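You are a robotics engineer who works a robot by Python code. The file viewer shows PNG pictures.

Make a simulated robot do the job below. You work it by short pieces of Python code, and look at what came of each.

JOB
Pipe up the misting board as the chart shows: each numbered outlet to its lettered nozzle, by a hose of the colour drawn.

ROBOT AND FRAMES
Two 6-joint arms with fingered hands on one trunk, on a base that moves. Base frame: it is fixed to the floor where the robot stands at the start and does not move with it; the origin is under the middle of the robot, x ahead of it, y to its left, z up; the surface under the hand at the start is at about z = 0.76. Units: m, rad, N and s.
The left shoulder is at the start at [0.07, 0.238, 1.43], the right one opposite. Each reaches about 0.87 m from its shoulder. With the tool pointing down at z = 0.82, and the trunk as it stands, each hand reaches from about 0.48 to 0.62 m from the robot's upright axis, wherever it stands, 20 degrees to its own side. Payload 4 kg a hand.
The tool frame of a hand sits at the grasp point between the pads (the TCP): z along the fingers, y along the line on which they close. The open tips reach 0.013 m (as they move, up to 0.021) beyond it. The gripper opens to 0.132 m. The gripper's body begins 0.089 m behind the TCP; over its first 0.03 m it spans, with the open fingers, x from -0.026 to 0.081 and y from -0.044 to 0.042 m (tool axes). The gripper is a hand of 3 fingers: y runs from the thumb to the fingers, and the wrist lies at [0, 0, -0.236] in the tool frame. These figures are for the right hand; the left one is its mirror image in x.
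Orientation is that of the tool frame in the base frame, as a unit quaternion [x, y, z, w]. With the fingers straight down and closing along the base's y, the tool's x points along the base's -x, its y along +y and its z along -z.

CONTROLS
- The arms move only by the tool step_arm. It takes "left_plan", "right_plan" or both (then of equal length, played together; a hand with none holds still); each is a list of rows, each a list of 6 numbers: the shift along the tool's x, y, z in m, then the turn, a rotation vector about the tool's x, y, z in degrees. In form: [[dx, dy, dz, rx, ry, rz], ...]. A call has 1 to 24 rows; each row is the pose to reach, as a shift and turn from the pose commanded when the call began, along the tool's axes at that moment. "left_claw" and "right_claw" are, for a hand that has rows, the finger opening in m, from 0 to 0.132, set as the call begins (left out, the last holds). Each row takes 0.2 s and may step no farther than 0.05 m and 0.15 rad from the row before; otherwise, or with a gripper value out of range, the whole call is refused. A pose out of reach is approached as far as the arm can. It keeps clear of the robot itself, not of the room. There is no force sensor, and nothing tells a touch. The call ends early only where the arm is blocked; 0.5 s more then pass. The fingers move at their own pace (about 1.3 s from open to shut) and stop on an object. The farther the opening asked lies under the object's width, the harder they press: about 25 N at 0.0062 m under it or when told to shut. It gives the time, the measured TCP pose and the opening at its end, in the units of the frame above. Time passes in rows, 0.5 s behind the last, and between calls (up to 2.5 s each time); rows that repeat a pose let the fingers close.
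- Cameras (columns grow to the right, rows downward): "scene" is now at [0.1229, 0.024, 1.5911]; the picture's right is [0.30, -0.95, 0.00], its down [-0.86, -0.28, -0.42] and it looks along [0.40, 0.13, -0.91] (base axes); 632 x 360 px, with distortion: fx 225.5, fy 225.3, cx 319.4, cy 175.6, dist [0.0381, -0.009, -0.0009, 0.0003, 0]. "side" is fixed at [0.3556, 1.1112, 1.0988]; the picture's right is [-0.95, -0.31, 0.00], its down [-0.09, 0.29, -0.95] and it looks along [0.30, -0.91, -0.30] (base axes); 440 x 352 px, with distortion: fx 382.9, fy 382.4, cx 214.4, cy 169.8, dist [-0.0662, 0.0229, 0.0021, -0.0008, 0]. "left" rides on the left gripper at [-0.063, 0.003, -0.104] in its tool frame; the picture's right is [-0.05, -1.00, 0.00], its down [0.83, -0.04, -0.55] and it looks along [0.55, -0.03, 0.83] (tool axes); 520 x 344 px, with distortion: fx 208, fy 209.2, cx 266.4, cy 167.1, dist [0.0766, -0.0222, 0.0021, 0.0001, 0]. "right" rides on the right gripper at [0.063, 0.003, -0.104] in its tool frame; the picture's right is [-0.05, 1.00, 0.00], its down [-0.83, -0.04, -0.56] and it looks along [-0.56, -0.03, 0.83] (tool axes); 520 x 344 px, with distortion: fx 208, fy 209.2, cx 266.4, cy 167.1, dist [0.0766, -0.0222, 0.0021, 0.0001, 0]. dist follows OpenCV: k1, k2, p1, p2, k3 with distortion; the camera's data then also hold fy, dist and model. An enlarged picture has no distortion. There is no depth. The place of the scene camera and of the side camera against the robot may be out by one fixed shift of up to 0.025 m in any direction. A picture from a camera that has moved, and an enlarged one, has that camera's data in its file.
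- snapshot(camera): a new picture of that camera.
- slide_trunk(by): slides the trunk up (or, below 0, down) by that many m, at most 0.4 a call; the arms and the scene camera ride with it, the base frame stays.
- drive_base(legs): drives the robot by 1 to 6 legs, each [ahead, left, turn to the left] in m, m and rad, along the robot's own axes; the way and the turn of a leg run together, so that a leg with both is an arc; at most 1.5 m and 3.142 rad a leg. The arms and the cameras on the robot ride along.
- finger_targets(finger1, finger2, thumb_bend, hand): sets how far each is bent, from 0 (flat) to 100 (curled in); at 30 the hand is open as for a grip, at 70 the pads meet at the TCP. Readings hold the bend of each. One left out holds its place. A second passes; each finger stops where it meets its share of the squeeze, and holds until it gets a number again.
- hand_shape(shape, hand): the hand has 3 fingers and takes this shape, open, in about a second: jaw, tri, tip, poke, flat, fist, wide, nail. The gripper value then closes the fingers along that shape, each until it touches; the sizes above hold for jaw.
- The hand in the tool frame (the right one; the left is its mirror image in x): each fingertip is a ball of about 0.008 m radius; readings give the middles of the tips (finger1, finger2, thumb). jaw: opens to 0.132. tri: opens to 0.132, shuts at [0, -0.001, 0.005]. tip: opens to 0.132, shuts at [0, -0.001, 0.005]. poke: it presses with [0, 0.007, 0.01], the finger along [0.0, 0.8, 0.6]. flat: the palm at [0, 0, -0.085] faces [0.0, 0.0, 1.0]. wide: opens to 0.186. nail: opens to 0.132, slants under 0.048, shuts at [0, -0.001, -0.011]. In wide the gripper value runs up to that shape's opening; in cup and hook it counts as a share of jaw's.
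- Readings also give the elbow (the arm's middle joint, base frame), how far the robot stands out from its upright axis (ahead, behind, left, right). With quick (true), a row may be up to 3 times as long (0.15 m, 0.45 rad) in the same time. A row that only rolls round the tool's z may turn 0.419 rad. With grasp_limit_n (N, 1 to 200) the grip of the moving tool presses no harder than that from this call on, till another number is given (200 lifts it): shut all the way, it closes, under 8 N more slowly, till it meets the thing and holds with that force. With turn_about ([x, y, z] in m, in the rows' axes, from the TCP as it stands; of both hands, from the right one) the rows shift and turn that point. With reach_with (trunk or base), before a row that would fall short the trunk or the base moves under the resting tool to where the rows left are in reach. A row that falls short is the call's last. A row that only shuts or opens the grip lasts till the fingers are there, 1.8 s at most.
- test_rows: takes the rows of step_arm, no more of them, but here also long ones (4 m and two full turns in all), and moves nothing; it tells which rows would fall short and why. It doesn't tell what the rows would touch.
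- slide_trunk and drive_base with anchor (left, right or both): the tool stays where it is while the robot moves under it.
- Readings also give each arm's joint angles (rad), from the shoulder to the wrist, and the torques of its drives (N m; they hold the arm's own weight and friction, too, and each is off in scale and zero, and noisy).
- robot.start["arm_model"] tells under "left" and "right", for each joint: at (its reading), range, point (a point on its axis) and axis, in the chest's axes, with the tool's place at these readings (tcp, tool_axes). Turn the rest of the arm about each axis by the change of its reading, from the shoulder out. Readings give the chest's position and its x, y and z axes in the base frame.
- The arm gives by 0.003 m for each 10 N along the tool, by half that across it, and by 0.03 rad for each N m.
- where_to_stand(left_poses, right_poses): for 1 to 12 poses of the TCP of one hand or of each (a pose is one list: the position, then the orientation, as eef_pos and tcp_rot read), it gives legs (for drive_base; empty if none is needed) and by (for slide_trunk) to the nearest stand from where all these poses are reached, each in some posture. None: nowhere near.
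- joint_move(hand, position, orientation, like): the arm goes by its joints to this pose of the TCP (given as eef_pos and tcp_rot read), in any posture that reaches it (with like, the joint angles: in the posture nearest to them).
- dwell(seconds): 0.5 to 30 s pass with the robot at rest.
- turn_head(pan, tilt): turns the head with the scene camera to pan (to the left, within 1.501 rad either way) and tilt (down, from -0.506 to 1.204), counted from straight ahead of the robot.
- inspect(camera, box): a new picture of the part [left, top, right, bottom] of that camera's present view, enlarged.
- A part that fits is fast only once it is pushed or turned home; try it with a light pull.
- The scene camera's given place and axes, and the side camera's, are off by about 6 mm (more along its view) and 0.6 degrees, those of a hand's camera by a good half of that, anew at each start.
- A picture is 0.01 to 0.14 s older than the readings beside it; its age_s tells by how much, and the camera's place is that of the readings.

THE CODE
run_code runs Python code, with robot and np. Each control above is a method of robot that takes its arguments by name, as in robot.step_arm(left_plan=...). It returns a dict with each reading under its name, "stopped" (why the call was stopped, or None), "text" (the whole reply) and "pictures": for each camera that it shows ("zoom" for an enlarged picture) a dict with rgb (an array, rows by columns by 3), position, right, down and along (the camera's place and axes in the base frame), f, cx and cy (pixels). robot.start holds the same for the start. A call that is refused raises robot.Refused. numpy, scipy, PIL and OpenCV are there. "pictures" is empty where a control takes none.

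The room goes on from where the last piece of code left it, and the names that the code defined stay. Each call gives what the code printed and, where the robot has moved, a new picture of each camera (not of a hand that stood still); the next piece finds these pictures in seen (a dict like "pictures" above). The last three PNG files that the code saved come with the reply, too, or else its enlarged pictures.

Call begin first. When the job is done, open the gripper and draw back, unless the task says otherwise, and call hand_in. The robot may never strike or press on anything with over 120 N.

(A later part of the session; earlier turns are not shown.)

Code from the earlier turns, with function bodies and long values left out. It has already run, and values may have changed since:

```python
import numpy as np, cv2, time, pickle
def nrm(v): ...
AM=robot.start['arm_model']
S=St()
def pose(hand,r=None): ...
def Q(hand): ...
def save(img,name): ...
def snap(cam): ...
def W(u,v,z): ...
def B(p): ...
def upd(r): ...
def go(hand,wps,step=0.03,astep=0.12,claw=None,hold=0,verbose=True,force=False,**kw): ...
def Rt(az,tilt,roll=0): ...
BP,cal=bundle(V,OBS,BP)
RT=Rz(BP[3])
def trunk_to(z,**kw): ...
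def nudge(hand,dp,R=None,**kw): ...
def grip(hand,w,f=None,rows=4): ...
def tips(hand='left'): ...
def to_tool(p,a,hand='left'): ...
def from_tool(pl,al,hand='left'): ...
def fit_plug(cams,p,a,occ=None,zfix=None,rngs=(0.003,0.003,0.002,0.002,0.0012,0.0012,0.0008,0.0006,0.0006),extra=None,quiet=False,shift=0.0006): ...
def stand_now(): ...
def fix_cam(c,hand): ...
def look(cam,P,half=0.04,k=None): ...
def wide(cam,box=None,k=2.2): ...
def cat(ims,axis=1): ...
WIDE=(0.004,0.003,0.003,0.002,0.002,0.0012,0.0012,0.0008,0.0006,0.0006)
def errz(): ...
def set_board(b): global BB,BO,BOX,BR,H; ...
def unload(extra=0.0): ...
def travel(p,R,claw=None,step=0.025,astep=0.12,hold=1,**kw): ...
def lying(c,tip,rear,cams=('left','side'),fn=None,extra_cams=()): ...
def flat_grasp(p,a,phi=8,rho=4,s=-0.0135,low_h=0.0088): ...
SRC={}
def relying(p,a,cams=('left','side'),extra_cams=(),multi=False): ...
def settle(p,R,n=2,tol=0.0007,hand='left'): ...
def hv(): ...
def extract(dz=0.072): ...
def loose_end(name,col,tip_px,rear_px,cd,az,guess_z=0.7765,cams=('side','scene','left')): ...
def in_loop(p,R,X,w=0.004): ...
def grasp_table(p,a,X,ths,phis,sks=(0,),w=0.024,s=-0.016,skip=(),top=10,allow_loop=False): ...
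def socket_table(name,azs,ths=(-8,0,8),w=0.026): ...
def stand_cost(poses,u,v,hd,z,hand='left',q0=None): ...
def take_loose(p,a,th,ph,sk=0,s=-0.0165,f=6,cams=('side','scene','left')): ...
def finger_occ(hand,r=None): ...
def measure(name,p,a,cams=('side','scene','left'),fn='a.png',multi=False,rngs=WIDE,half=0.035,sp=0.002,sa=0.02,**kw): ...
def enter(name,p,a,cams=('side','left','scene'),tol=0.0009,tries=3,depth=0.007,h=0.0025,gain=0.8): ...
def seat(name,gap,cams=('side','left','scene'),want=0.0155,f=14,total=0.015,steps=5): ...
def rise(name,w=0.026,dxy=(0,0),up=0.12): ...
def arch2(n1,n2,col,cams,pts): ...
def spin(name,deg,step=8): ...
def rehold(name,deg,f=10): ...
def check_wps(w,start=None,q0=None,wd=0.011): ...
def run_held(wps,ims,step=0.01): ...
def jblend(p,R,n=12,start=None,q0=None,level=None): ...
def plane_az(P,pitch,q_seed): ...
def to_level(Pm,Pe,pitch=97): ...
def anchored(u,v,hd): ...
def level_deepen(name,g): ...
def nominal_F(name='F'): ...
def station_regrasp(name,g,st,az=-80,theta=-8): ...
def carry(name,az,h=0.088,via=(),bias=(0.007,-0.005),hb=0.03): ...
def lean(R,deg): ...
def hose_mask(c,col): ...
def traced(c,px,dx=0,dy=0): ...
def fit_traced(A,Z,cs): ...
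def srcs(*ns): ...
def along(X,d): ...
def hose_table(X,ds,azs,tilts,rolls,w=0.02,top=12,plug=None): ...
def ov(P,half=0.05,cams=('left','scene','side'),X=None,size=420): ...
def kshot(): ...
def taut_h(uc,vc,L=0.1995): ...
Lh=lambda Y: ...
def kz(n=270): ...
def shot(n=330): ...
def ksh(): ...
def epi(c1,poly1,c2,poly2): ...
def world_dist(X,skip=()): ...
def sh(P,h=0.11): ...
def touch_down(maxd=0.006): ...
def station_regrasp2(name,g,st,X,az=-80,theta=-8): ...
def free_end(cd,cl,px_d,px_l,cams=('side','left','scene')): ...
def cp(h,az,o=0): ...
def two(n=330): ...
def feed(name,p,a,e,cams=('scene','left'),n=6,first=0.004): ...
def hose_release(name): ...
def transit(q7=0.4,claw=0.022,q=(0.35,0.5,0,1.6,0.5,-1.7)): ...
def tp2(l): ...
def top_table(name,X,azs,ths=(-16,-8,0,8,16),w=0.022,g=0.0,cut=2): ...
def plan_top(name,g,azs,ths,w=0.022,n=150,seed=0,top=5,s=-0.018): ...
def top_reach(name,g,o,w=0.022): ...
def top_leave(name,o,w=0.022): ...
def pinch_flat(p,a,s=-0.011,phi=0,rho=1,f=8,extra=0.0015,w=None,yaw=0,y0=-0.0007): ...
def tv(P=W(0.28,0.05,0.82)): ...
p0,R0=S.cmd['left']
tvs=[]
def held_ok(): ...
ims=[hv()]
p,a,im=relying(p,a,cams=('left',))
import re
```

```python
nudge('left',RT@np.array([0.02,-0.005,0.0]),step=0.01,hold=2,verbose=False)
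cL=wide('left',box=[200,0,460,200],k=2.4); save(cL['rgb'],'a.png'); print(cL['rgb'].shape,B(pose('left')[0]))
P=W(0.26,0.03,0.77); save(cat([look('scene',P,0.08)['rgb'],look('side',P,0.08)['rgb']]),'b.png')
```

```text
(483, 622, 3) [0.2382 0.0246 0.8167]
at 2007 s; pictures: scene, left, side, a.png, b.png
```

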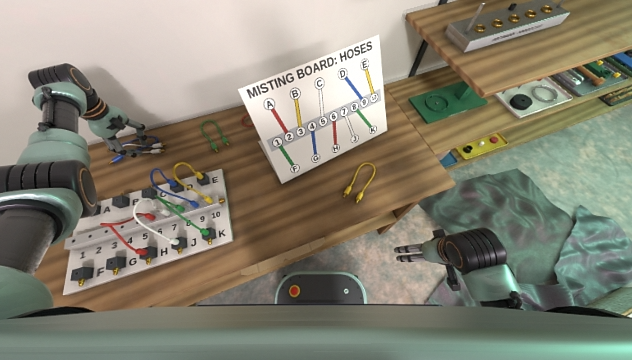

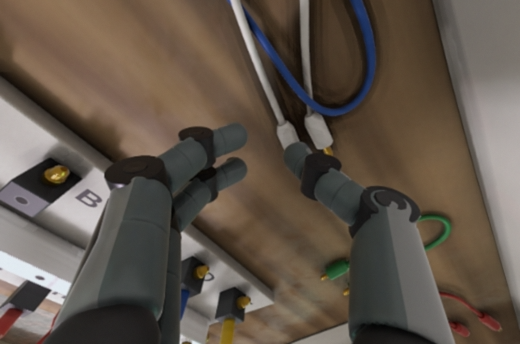

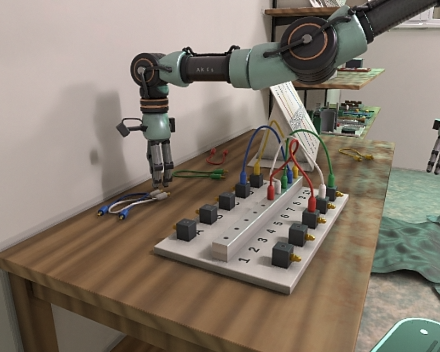

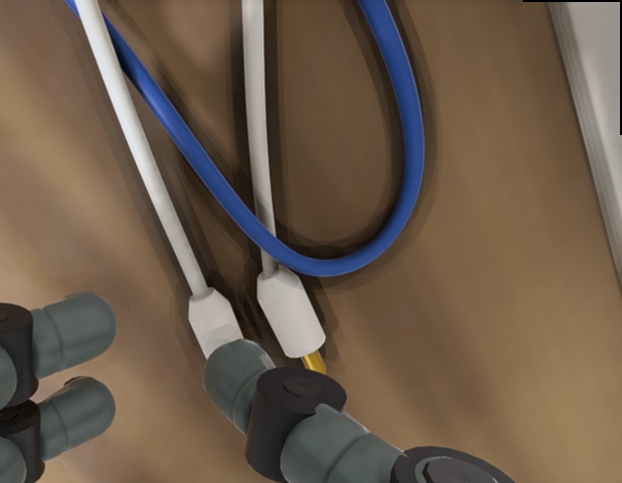

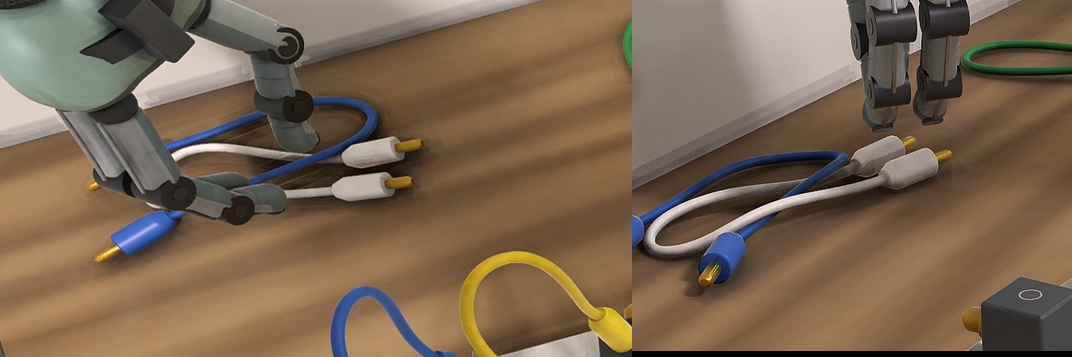

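```python
cs=look('scene',P,0.08)
p1,a1,im1=lying(cs,(412,181),(332,187),cams=('side','scene')); p2,a2,im2=lying(cs,(422,144),(343,156),cams=('side','scene','left'))
save(cat([im1,im2],0),'a.png')
t1=p1+a1*0.009; t2=p2+a2*0.009; print(B(t1),B(t2),np.linalg.norm(t1-t2),np.linalg.norm(p1-p2), np.degrees(np.arctan2(*(a1@RT)[1::-1])))
print(np.array(AM['left']['range']))
```

```text
score 7.2 plug B [ 0.2435 -0.0082  0.7667] axis [-0.212 -0.977 -0.003] inl [(58, 66), (65, 67)] shift [[0.2, 0.5]]
score 9.1 plug B [ 0.2676 -0.0151  0.7669] axis [-0.1   -0.995  0.007] inl [(43, 68), (66, 69), (50, 63)] shift [[0.2, 0.4], [-0.5, 0.1]]
[ 0.2416 -0.017   0.7667] [ 0.2667 -0.0241  0.7669] 0.026101708650570463 0.025086422164250492 -102.26319235033209
[[-1.1519  2.9671]
 [-0.4014  2.5656]
 [ 0.      0.    ]
 [ 0.0349  2.5133]
 [-2.8623  2.8623]
 [-2.0071  2.0071]
 [-3.002   3.002 ]]
at 2007 s; pictures: a.png
```

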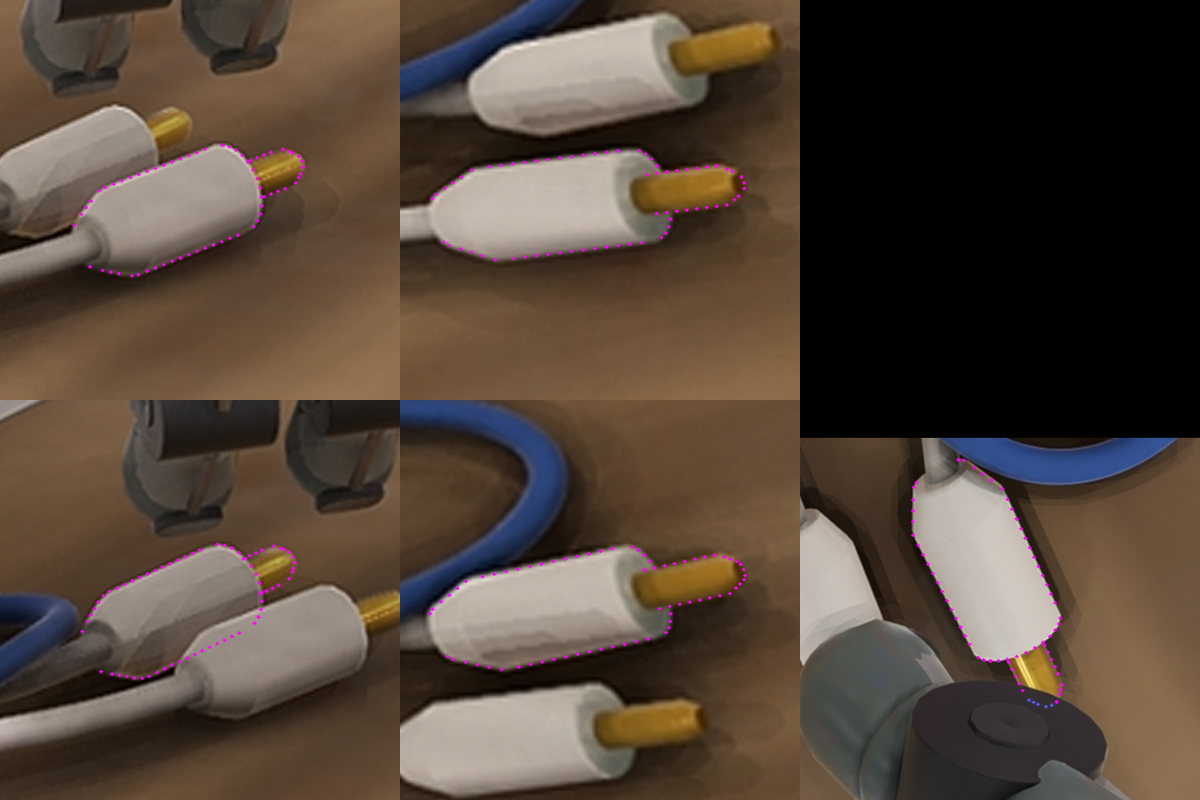

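```python
Rg=Rt(58,0); print(Rg.T@RT); grip('left',0.05,rows=5); th=np.array(S.r['left_fingertips'][2])
lat=nrm(np.cross([0,0,1.],a1)); lat*=np.sign(lat@(p2-p1))
tc=p1+a1*0.008+lat*0.0108; pg=tc-Rg@th; pg[2]=0.7765
go('left',[(np.r_[pg[:2],0.81],Rg),(np.r_[pg[:2],0.795],Rg)],step=0.012,hold=2,verbose=False); settle(np.r_[pg[:2],0.795],Rg)
im=[ov(tc,0.04,cams=('left','scene'),size=350)]
nudge('left',[0,0,0.7765-0.795],step=0.004,hold=2); im.append(ov(tc,0.04,cams=('left','scene'),size=350))
d=RT@np.array([np.cos(np.radians(155)),np.sin(np.radians(155)),0])
nudge('left',d*0.027,step=0.004,hold=2); im.append(ov(tc,0.05,cams=('left','scene'),size=350))
nudge('left',-d*0.004,step=0.004,hold=0,verbose=False); nudge('left',[0,0,0.035],step=0.008,hold=2,verbose=False)
im.append(ov(tc+d*0.02,0.05,cams=('left','scene'),size=350)); save(cat([cat(im[:2]),cat(im[2:])],0),'a.png')
```

```text
[[-0.5299 -0.848   0.    ]
 [-0.848   0.5299  0.    ]
 [ 0.      0.     -1.    ]]
grip 0.0494 [55.0, 55.0, 55.0] [[-11.3, 33.1, 5.0], [12.6, 33.0, 4.7], [-1.2, -34.9, 3.5]]
left B [ 0.2222 -0.0012  0.7766] err mm [ 0.2 -1.3 -0.1] deg [ 0.22 -0.13 -0.19] w 0.0494 q [ 0.66  0.56  0.    0.76  0.43 -1.51  2.55]
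left B [0.1979 0.0114 0.7739] err mm [ 0.3 -0.2 -2.8] deg [ 0.22 -0.13 -0.19] w 0.0494 q [ 0.52  0.61  0.    0.94  0.52 -1.56  2.6 ]
at 2017 s; pictures: scene, left, side, a.png
```

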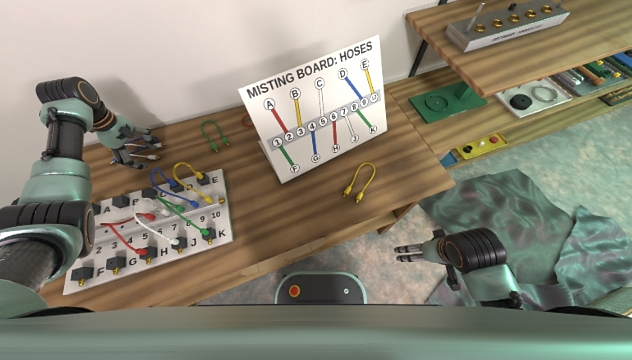

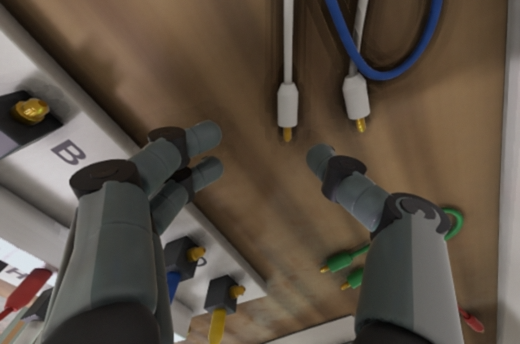

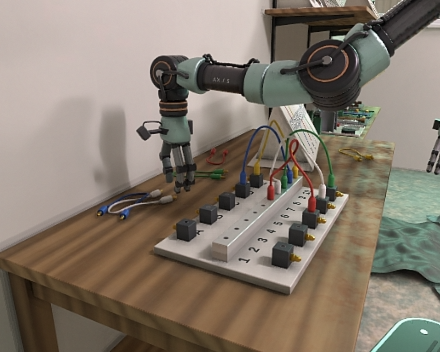

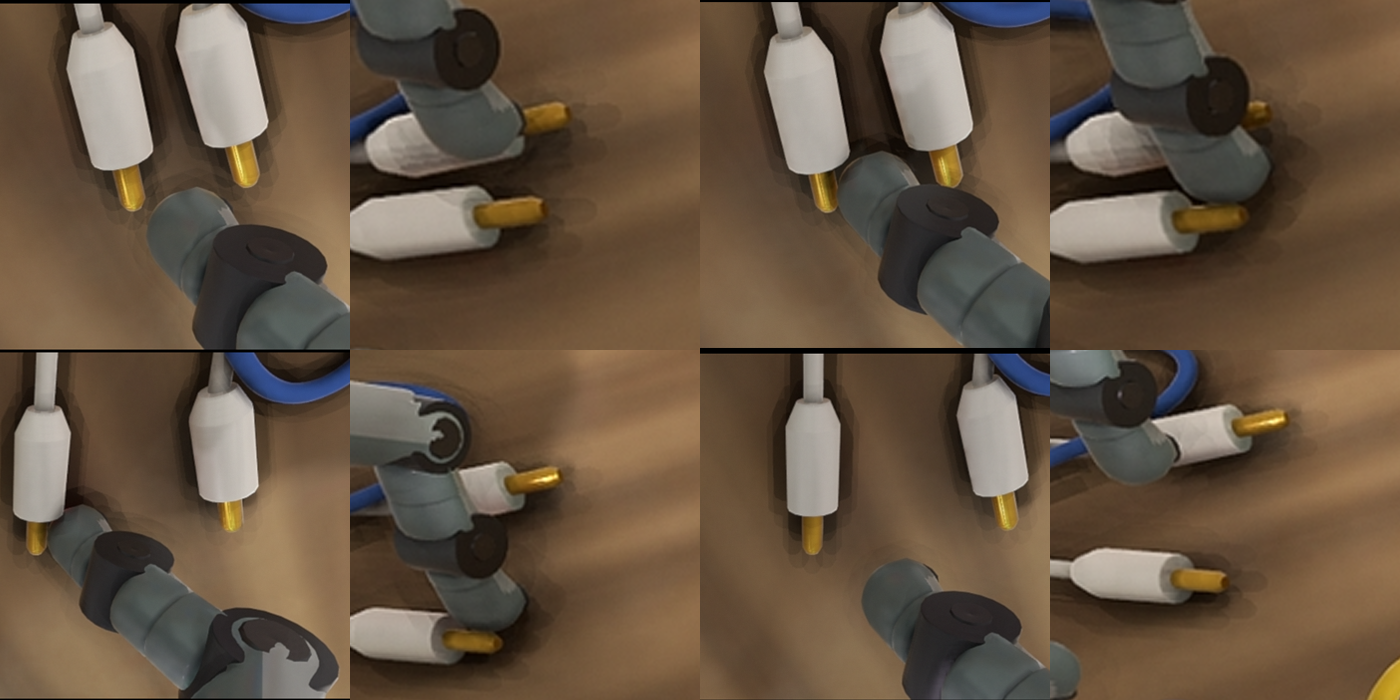

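```python
cL=snap('left'); cL=fix_cam(cL,'left')
p,a,im=lying(cL,(287,142),(288,84),cams=('left','side','scene'))
def touch_down(maxd=0.006):
    """go down until the hand stops following"""
    z=[pose('left')[0][2]]
    for k in range(int(maxd/0.0015)):
        if (min(tips('left')[:,2])<0.7700 and errz()>0.0018) or (len(z)>1 and z[-2]-z[-1]<0.0005 and errz()>0.0025): break
        nudge('left',[0,0,-0.0015],step=0.0015,hold=2,verbose=False); z.append(pose('left')[0][2])
    print('z',np.round(z,4),'lag',round(errz()*1000,1))
def gripfit():
    p_,a_=from_tool(S.pl,S.al); oc=finger_occ('left'); cl=look('left',p_-a_*0.008,0.03)
    p_,a_=fit_plug([cl],p_,a_,occ=oc,rngs=WIDE[2:],quiet=True); pl,al=to_tool(p_,a_)
    print('t',S.r['t'],'w',S.r['left_width'],'mid',np.round((pl-al*0.011)*1000,1),'a',np.round(al,3),S.inl); return hv()
pg,Rg,d=flat_grasp(p,a,phi=0,rho=1,s=-0.011)
go('left',(pg+[0,0,.028],Rg),claw=.022,step=0.012,hold=2)
p,a,ims=pinch_flat(p,a,phi=0,f=15,s=-0.0105); hs=[gripfit()]; unload()
nudge('left',[0,0,0.015],step=0.004,hold=1,verbose=False); hs.append(gripfit())
upd(robot.dwell(seconds=4)); hs.append(gripfit())
save(cat(ims+hs),'a.png')
```

```text
score 9.62 plug B [0.221  0.0041 0.7671] axis [-0.441 -0.897  0.001] inl [(62, 70), (57, 68), (63, 67)] shift [[-1.2, -0.4], [-0.3, -0.7]]
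left B [0.2263 0.0131 0.8002] err mm [ 0.4 -0.8 -1.8] deg [-0.01  0.27 -0.2 ] w 0.0225 q [ 0.71  0.59  0.    0.75  0.43 -1.57  2.63]
tips z [0.7704 0.7693 0.7702] lag 1.9 grip point in tool [-1.5  2.2  7.4] a [ 1.   -0.   -0.02] [(56, 68)]
tips z [0.7705 0.7693 0.7692] lag 2.0 grip point in tool [ 0.2 -1.2  7.5] a [ 1.   -0.   -0.01] [(57, 68)]
z [0.7745] lag 2.0
grip 0.0105 [68.0, 68.0, 66.0] [[-12.1, 11.1, 5.9], [12.3, 10.7, 5.1], [0.6, -14.4, 3.0]]
held: grip point [ 0.2 -1.6  7.4] a [ 1.    0.02 -0.02] tips z [0.7683 0.7691 0.7707] [(35, 51)]
t 2024.8 w 0.0105 mid [-0.5 -1.6  7. ] a [ 1.     0.019 -0.012] [(35, 50)]
t 2026.4 w 0.0097 mid [-0.8 -1.4  6.8] a [1.    0.028 0.011] [(36, 48)]
t 2030.4 w 0.0097 mid [-0.7 -1.5  7. ] a [1.    0.015 0.001] [(34, 48)]
at 2030 s; pictures: scene, left, side, a.png
```

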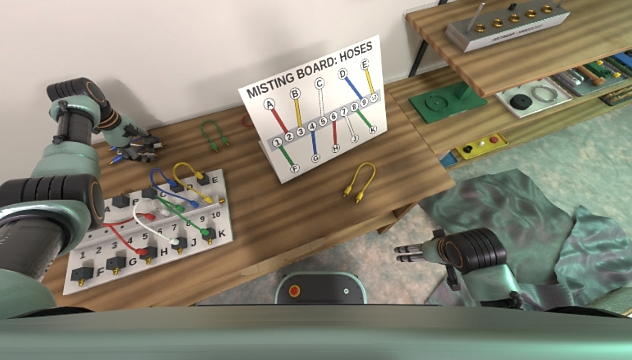

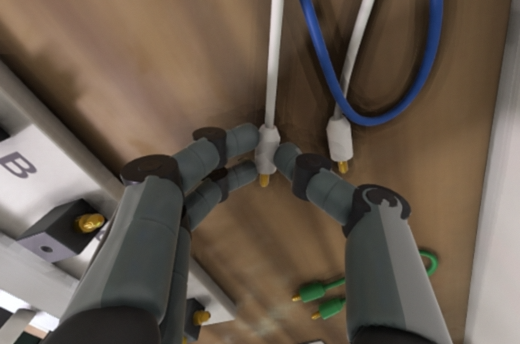

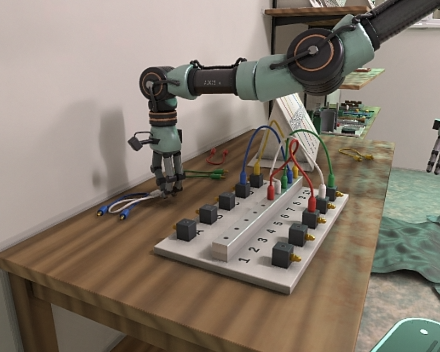

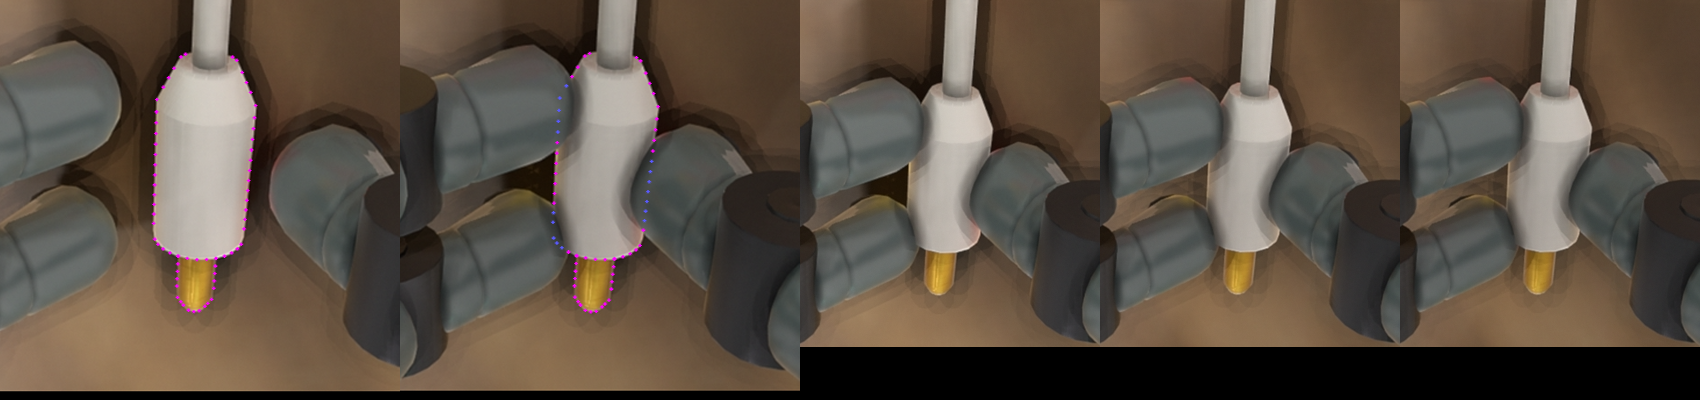

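```python
hs=[]
for w in [[(W(0.215,0.03,0.797),Rt(55,20))],[(W(0.205,0.05,0.805),Rt(45,40))]]:
    r=check_wps(w)
    if r['qc']>=50 or r['c']<0.005 or r['hc']<0.005: break
    go('left',w,step=0.008,astep=0.08,hold=1,verbose=False); hs.append(gripfit())
upd(robot.dwell(seconds=5)); hs.append(gripfit())
save(cat([cat(hs),tv(W(0.25,0.07,0.81))],0),'a.png')
```

```text
clear 15.4 hoses 34.2 qc 0.0 [ 0.4   0.57  0.    1.2   0.21 -1.5   2.69]
t 2031.8 w 0.0097 mid [-0.6 -1.5  7.3] a [ 1.     0.013 -0.005] [(32, 48)]
clear 19.2 hoses 8.3 qc 0.0 [ 0.14  0.57  0.    1.47 -0.07 -1.32  2.73]
t 2033.2 w 0.0096 mid [-0.7 -1.4  7.3] a [ 1.     0.026 -0.003] [(38, 49)]
t 2038.3 w 0.0096 mid [-0.7 -1.4  7.3] a [ 1.     0.026 -0.003] [(38, 49)]
at 2038 s; pictures: scene, left, side, a.png
```

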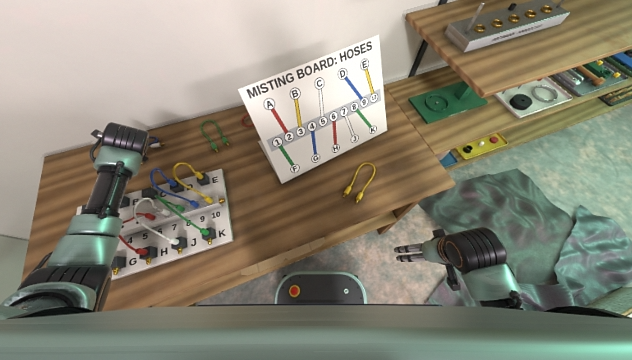

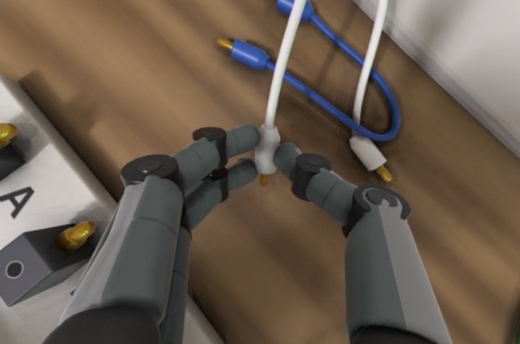

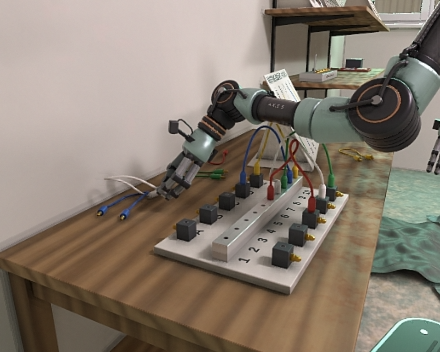

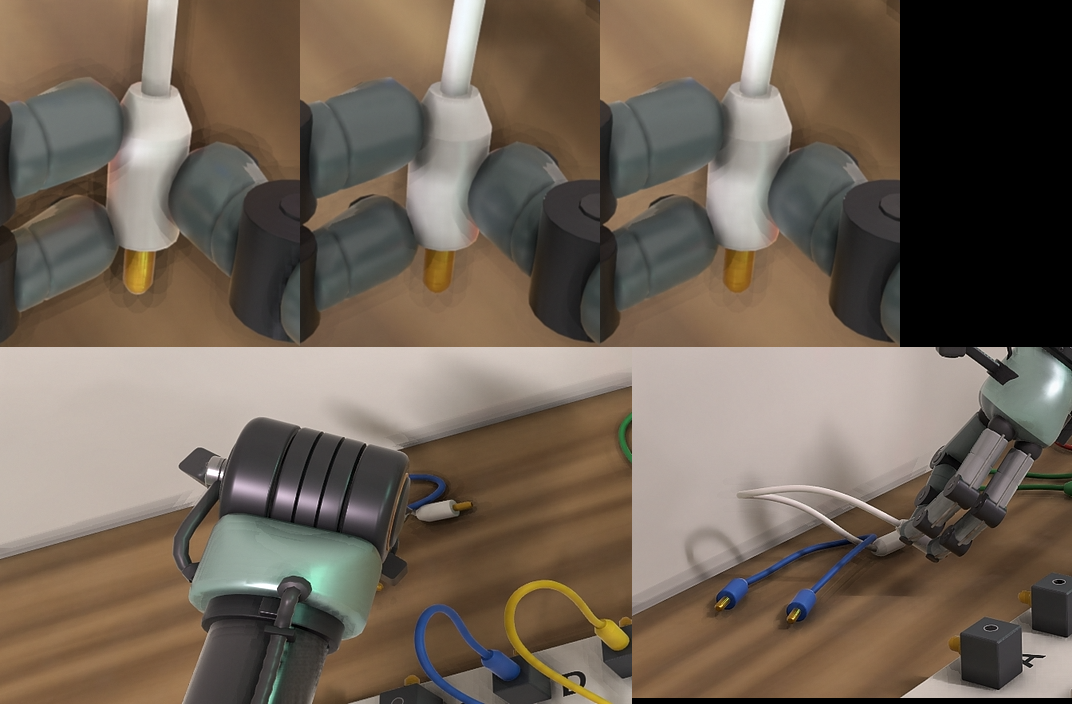

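```python
hs=[];tvs=[]
for P_,pit in [(W(0.195,0.10,0.83),45),(W(0.17,0.15,0.855),48)]:
    az=plane_az(P_,pit,Q('left')); w=[(P_,Rt(az,pit))]; print(az); r=check_wps(w)
    if r['qc']>=50 or r['c']<0.005 or r['hc']<0.005: break
    go('left',w,step=0.008,astep=0.08,hold=1,verbose=False); hs.append(gripfit()); tvs.append(look('side',W(0.25,0.1,0.83),0.12)['rgb'])
save(cat([cat(hs),cat(tvs)],0),'a.png')
```

```text
43.0
clear 29.7 hoses 12.4 qc 0.0 [-0.01  0.75  0.    1.57  0.01 -1.25  2.81]
t 2040.2 w 0.0096 mid [-0.8 -1.5  7.6] a [ 0.999  0.04  -0.022] [(44, 49)]
-32.0
clear 50.5 hoses 41.3 qc 52.9 [-1.01  1.66  0.    1.21  0.54  0.55  2.6 ]
at 2042 s; pictures: scene, left, side, a.png
```

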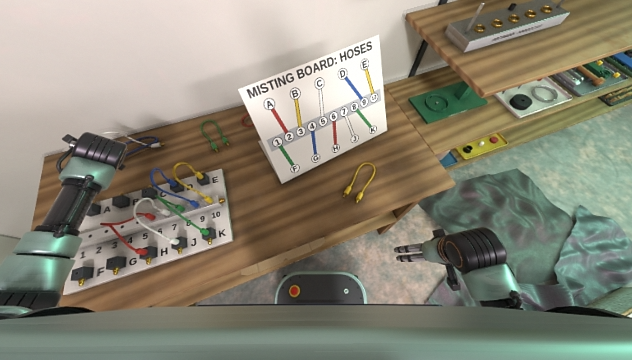

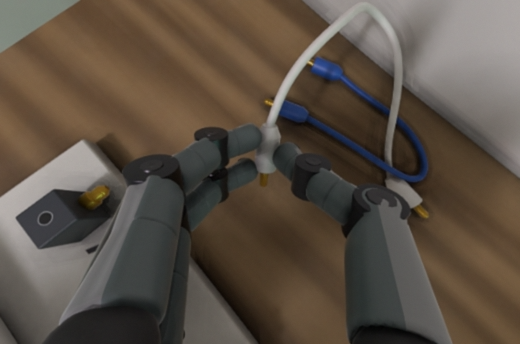

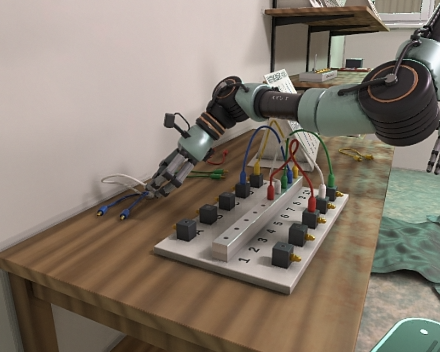

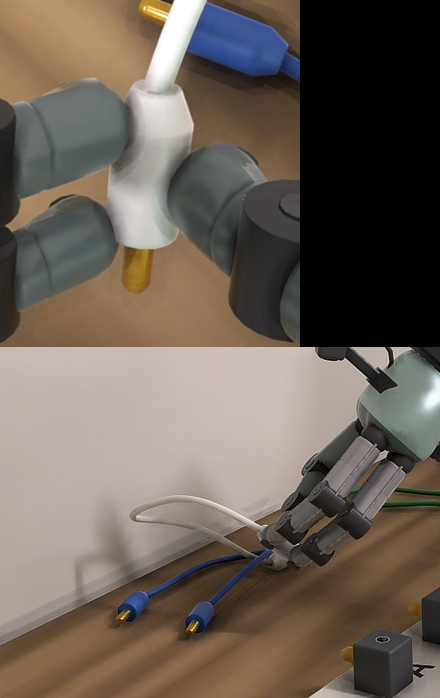

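```python
hs=[gripfit()];tvs=[]
for w in [[(W(0.185,0.10,0.83),Rt(10,40))]]:
    r=check_wps(w)
    if r['qc']>=50 or r['c']<0.005 or r['hc']<0.005: break
    go('left',w,step=0.008,astep=0.08,hold=1,verbose=False); hs.append(gripfit()); tvs.append(tv(W(0.25,0.08,0.82)))
save(cat([cat(hs)]+tvs,0),'a.png')
```

```text
t 2040.2 w 0.0096 mid [-0.1 -3.1  8. ] a [0.998 0.035 0.043] [(9, 51)]
clear 48.4 hoses 40.7 qc 0.0 [-0.36  1.17  0.    1.63  0.56 -0.71  2.51]
t 2047.2 w 0.0002 mid [-0.9 -2.6 13.4] a [ 0.992 -0.01  -0.122] [(6, 13)]
at 2047 s; pictures: scene, left, side, a.png
```

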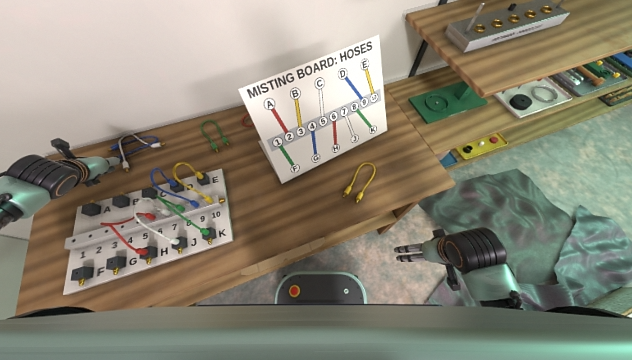

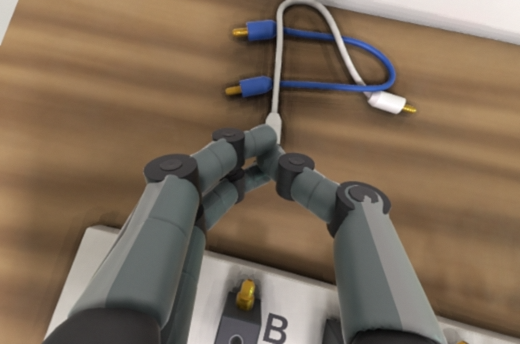

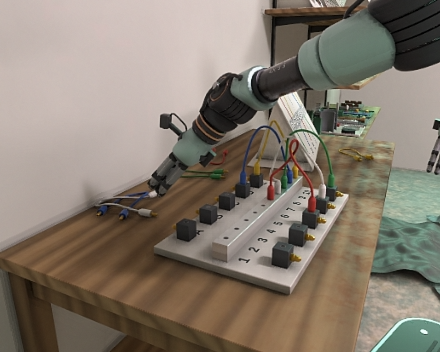

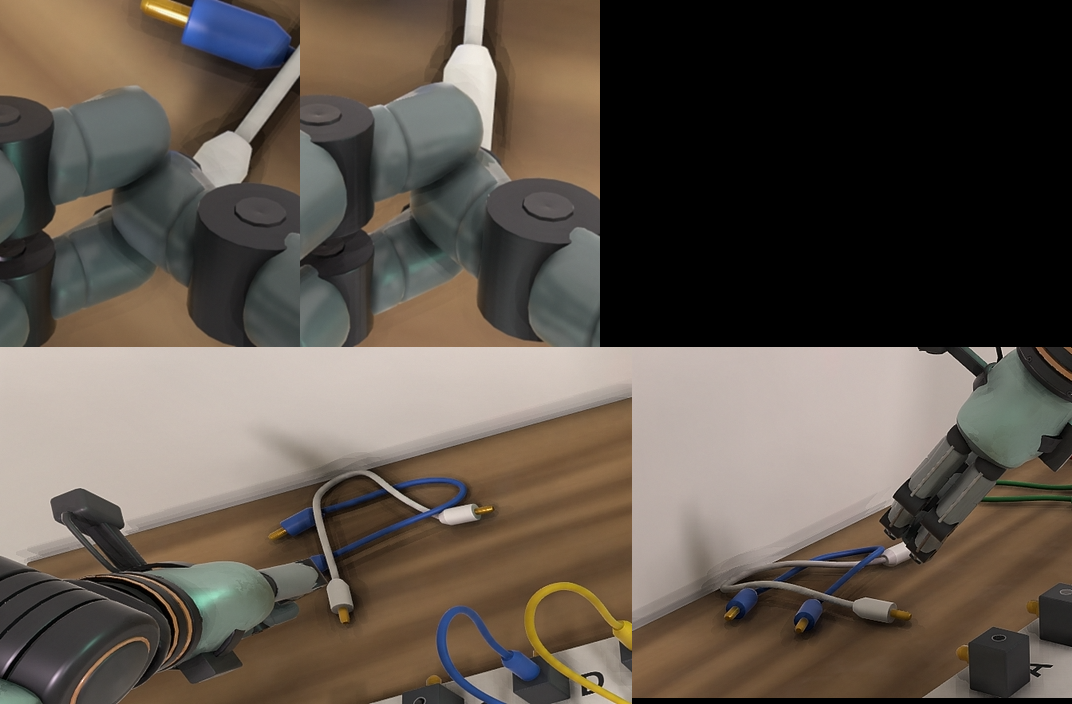

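```python
grip('left',0.024); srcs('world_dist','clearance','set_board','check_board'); print(BOX); print(BP,BO,BR)
cL=wide('left',box=[40,0,460,344],k=1.5); save(cL['rgb'],'a.png'); print(cL['rgb'].shape)
```

```text
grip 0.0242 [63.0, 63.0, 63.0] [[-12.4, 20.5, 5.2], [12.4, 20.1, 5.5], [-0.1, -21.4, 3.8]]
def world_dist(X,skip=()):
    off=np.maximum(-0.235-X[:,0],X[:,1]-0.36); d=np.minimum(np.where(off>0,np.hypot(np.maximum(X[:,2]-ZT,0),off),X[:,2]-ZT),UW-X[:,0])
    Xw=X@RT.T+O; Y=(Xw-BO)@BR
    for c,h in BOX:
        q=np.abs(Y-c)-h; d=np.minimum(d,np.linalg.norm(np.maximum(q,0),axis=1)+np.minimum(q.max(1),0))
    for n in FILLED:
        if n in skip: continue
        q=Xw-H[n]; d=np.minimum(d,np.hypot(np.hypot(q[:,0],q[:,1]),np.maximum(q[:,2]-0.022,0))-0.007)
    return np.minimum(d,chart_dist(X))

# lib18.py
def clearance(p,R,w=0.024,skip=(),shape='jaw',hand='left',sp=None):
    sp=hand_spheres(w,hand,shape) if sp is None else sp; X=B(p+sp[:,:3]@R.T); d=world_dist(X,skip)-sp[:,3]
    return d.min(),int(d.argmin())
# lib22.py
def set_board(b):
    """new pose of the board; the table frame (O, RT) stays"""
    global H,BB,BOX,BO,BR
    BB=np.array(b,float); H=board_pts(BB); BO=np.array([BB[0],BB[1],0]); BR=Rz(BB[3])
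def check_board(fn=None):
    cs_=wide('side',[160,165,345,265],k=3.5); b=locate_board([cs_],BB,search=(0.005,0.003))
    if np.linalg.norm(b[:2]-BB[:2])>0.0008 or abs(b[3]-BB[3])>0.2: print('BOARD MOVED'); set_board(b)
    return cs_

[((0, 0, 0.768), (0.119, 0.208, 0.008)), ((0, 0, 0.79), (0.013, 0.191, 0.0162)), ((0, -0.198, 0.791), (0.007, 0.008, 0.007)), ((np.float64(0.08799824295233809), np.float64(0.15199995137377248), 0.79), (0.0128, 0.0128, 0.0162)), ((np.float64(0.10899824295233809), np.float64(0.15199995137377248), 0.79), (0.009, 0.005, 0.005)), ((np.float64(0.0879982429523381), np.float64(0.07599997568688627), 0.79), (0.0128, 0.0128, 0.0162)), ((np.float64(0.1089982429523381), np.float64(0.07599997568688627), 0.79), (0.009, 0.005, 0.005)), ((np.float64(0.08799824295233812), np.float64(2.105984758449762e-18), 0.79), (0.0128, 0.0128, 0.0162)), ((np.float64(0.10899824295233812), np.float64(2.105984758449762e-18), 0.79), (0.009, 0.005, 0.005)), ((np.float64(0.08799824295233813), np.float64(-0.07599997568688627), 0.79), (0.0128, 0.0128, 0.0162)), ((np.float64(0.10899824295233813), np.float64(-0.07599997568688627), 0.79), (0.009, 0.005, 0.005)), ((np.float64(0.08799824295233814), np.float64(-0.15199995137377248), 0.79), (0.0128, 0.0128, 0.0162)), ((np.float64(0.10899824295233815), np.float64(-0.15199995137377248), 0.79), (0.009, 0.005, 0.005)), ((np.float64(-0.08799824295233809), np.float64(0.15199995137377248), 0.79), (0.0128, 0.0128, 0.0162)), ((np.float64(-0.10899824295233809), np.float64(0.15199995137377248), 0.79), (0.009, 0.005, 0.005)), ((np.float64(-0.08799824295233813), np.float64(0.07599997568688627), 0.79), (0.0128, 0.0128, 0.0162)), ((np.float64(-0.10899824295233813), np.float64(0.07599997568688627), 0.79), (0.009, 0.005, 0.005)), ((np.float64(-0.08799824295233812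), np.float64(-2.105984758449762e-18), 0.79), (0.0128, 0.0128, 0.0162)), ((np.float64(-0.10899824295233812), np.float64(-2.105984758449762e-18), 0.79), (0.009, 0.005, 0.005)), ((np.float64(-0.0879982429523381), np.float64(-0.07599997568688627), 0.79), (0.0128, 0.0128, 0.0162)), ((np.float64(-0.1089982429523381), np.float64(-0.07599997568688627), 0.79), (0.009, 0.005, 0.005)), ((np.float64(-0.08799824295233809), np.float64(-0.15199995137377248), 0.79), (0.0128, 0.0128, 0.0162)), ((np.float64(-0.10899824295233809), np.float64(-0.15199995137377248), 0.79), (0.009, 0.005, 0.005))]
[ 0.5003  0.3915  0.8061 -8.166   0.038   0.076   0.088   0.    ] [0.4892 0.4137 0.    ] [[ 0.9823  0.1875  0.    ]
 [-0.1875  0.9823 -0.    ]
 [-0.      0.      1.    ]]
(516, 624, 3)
at 2049 s; pictures: scene, left, side, a.png
```

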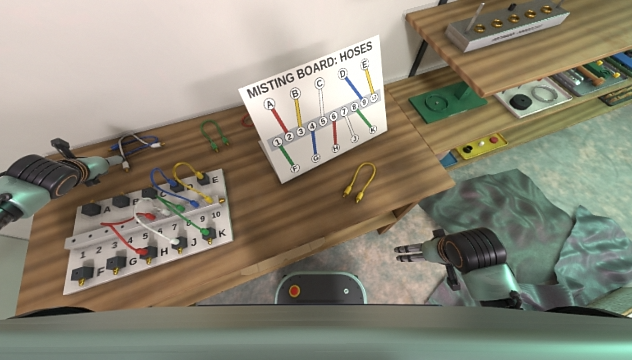

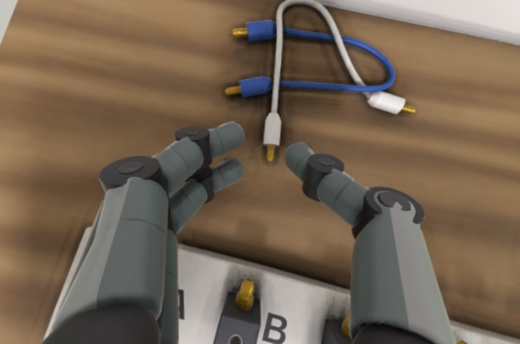

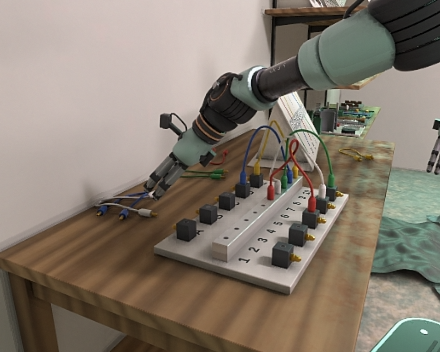

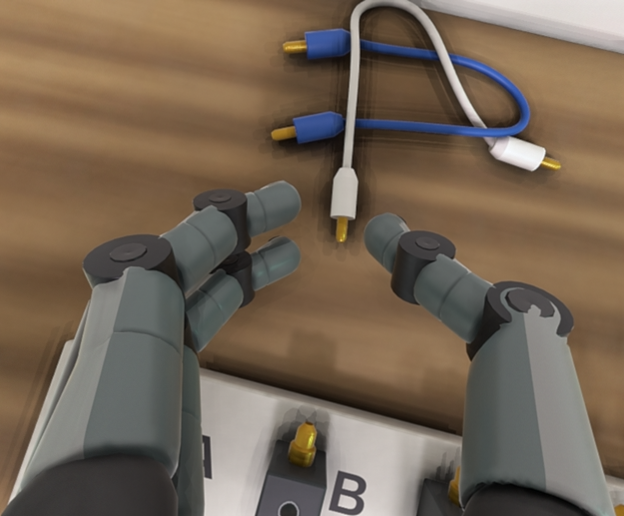

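```python
p,a,im=lying(cL,(342,242),(347,168),cams=('left','side','scene'))
pg,Rg,d=flat_grasp(p,a,phi=0,rho=1,s=-0.011); print(B(pg),np.degrees(np.arctan2(*(-a@RT)[1::-1])))
def Lb(x,y,z): return BO+BR@np.array([x,y,0])+[0,0,z]
bhd=BB[3]-BP[3]; Pe=Lb(0.10,0.204,0.79); print(B(Pe),bhd)
for z in (1.2,1.22,1.24,1.255,1.28,1.3):
    c,qs=stand_cost([(pg,Rg),(W(0.17,0.16,0.782),Rt(-5,0)),(Pe,Rt(bhd,0))],*stand_now()[:3],z); print(z,round(c,2),np.round(qs,2).tolist())
save(im,'a.png')
```

```text
score 9.9 plug B [0.2101 0.0957 0.7674] axis [-0.99  -0.132 -0.053] inl [(61, 67), (63, 69), (59, 63)] shift [[-0.8, -0.5], [-0.5, -0.2]]
[0.2209 0.097  0.774 ] 7.579071021895071
[0.0952 0.2195 0.79  ] -2.6385668323071325
1.2 0.68 [[0.7, 0.74, 0.0, 0.7, 0.52, -1.56, 1.53], [0.42, 0.94, 0.0, 0.91, 0.83, -1.56, 1.33], [-0.2, 1.32, 0.0, 1.14, 1.42, -1.29, 1.46]]
1.22 0.35 [[0.73, 0.71, 0.0, 0.62, 0.5, -1.49, 1.5], [0.43, 0.91, 0.0, 0.85, 0.8, -1.52, 1.3], [-0.12, 1.24, 0.0, 1.1, 1.32, -1.32, 1.43]]
1.24 0.06 [[0.77, 0.69, 0.0, 0.5, 0.46, -1.42, 1.47], [0.46, 0.88, 0.0, 0.78, 0.76, -1.47, 1.27], [-0.06, 1.17, 0.0, 1.05, 1.24, -1.32, 1.39]]
1.255 0.46 [[0.84, 0.67, 0.0, 0.35, 0.42, -1.33, 1.43], [0.48, 0.85, 0.0, 0.72, 0.74, -1.44, 1.24], [-0.02, 1.12, 0.0, 1.0, 1.19, -1.32, 1.37]]
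1.28 9.55 [[0.9, 0.65, 0.0, 0.19, 0.39, -1.2, 1.39], [0.93, 0.77, 0.0, 0.03, 0.47, -1.18, 0.99], [0.82, 0.9, 0.0, 0.03, 0.63, -1.26, 0.87]]
1.3 7.83 [[0.86, 0.64, 0.0, 0.19, 0.41, -1.15, 1.39], [0.89, 0.75, 0.0, 0.03, 0.5, -1.13, 0.99], [0.77, 0.88, 0.0, 0.03, 0.66, -1.21, 0.87]]
at 2049 s; pictures: a.png
```

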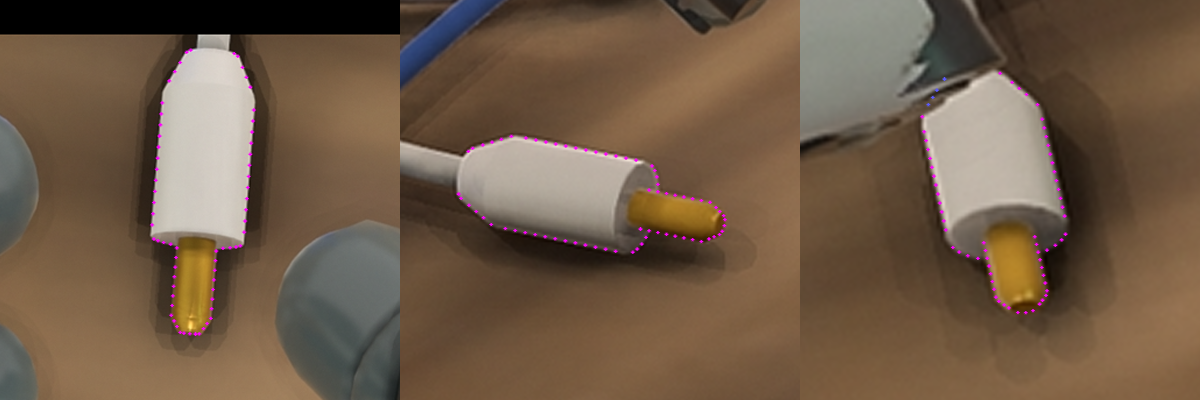

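```python
trunk_to(1.235)
travel(pg+[0,0,.028],Rg,claw=.022)
p,a,im=relying(p,a); 
p,a,ims=pinch_flat(p,a,phi=0,f=8,s=-0.0105); hs=[gripfit()]; unload()
nudge('left',[0,0,0.006],step=0.004,hold=1,verbose=False); hs.append(gripfit())
save(cat(ims+hs),'a.png')
```

```text
chest z 1.239
route try 0 clear 26.3 hoses 41.0 qc 0.00 [ 0.75  0.71  0.    0.61  0.48 -1.51  1.5 ]
left B [0.2209 0.0977 0.8012] err mm [-0.1  0.7 -0.8] deg [-0.2  -0.02 -0.33] w 0.0219 q [ 0.72  0.72  0.    0.66  0.51 -1.53  1.51]
plug B [0.2105 0.0963 0.767 ] axis [-0.99  -0.128 -0.053] inl [(61, 68), (66, 69)] shift [[-1.4, -0.1]]
tips z [0.7693 0.7699 0.7704] lag 1.8 grip point in tool [0.3 0.3 6.8] a [ 1.   -0.    0.05] [(59, 68)]
z [0.7744 0.7745] lag 3.4
grip 0.0116 [68.0, 68.0, 66.0] [[-12.0, 11.7, 4.5], [11.8, 12.3, 5.1], [0.2, -14.9, 3.4]]
held: grip point [ 0.9 -1.6  6.7] a [ 1.   -0.02  0.05] tips z [0.7697 0.7691 0.7706] [(42, 51)]
t 2059.8 w 0.0116 mid [-0.2 -1.5  5.7] a [ 0.998 -0.017  0.069] [(44, 49)]
t 2061.4 w 0.0113 mid [ 0.1 -1.4  6.2] a [ 0.998 -0.015  0.058] [(39, 50)]
at 2061 s; pictures: scene, right, left, side, a.png
```

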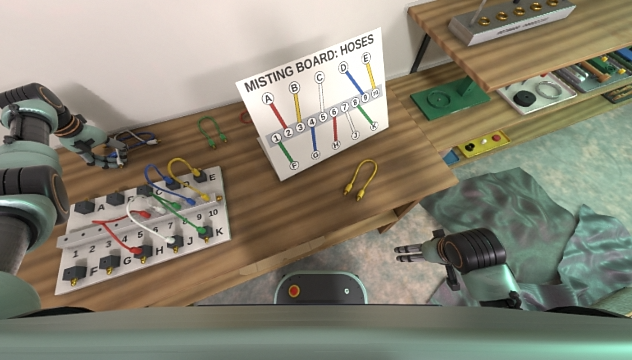

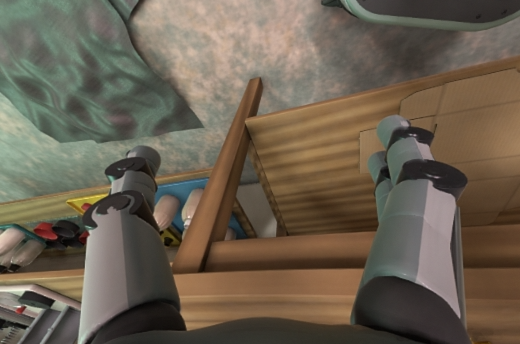

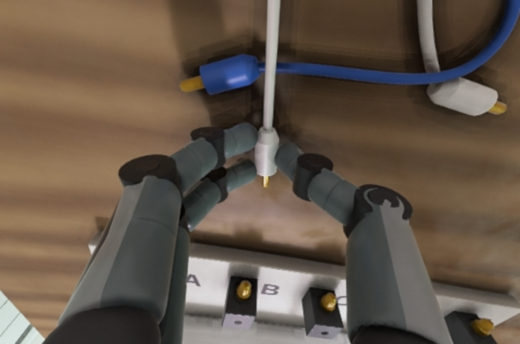

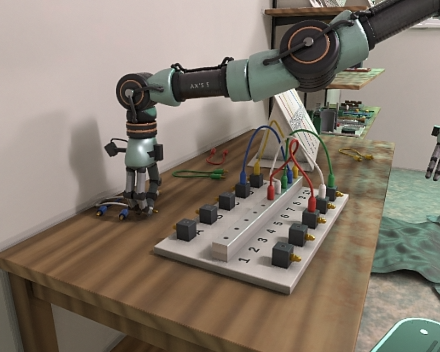

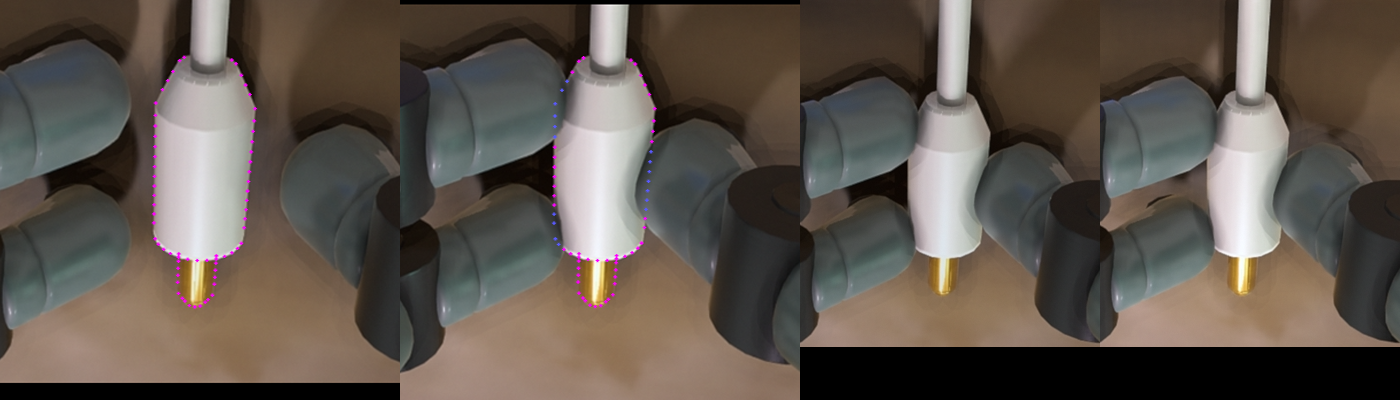

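```python
hs=[];tvs=[]
for w in [[(W(0.195,0.135,0.792),Rt(0,0))],[(W(0.165,0.19,0.795),Rt(-8,0))],[(W(0.14,0.245,0.80),Rt(-12,0))]]:
    r=check_wps(w)
    if r['qc']>=50 or r['c']<0.005 or r['hc']<0.005: break
    go('left',w,step=0.008,astep=0.08,hold=0,verbose=False); hs.append(gripfit()); tvs.append(look('side',W(0.22,0.13,0.79),0.12)['rgb'])
    if not held_ok(): break
save(cat([cat(hs),cat(tvs)],0),'a.png')
```

```text
clear 8.8 hoses 82.6 qc 0.0 [ 0.62  0.8   0.    0.7   0.63 -1.51  1.35]
t 2062.9 w 0.0113 mid [ 0.1 -1.3  6.2] a [ 0.999 -0.015  0.05 ] [(46, 50)]
clear 18.1 hoses 89.9 qc 0.0 [ 0.51  0.92  0.    0.7   0.77 -1.48  1.14]
t 2066.6 w 0.0117 mid [ 3.  -2.  10.4] a [1.    0.017 0.019] [(37, 52)]
clear 21.5 hoses 113.4 qc 0.0 [ 0.5   1.    0.    0.58  0.84 -1.44  0.94]
t 2069.5 w 0.0117 mid [ 3.4 -2.2 11.3] a [0.999 0.026 0.034] [(36, 52)]
at 2071 s; pictures: scene, left, side, a.png
```

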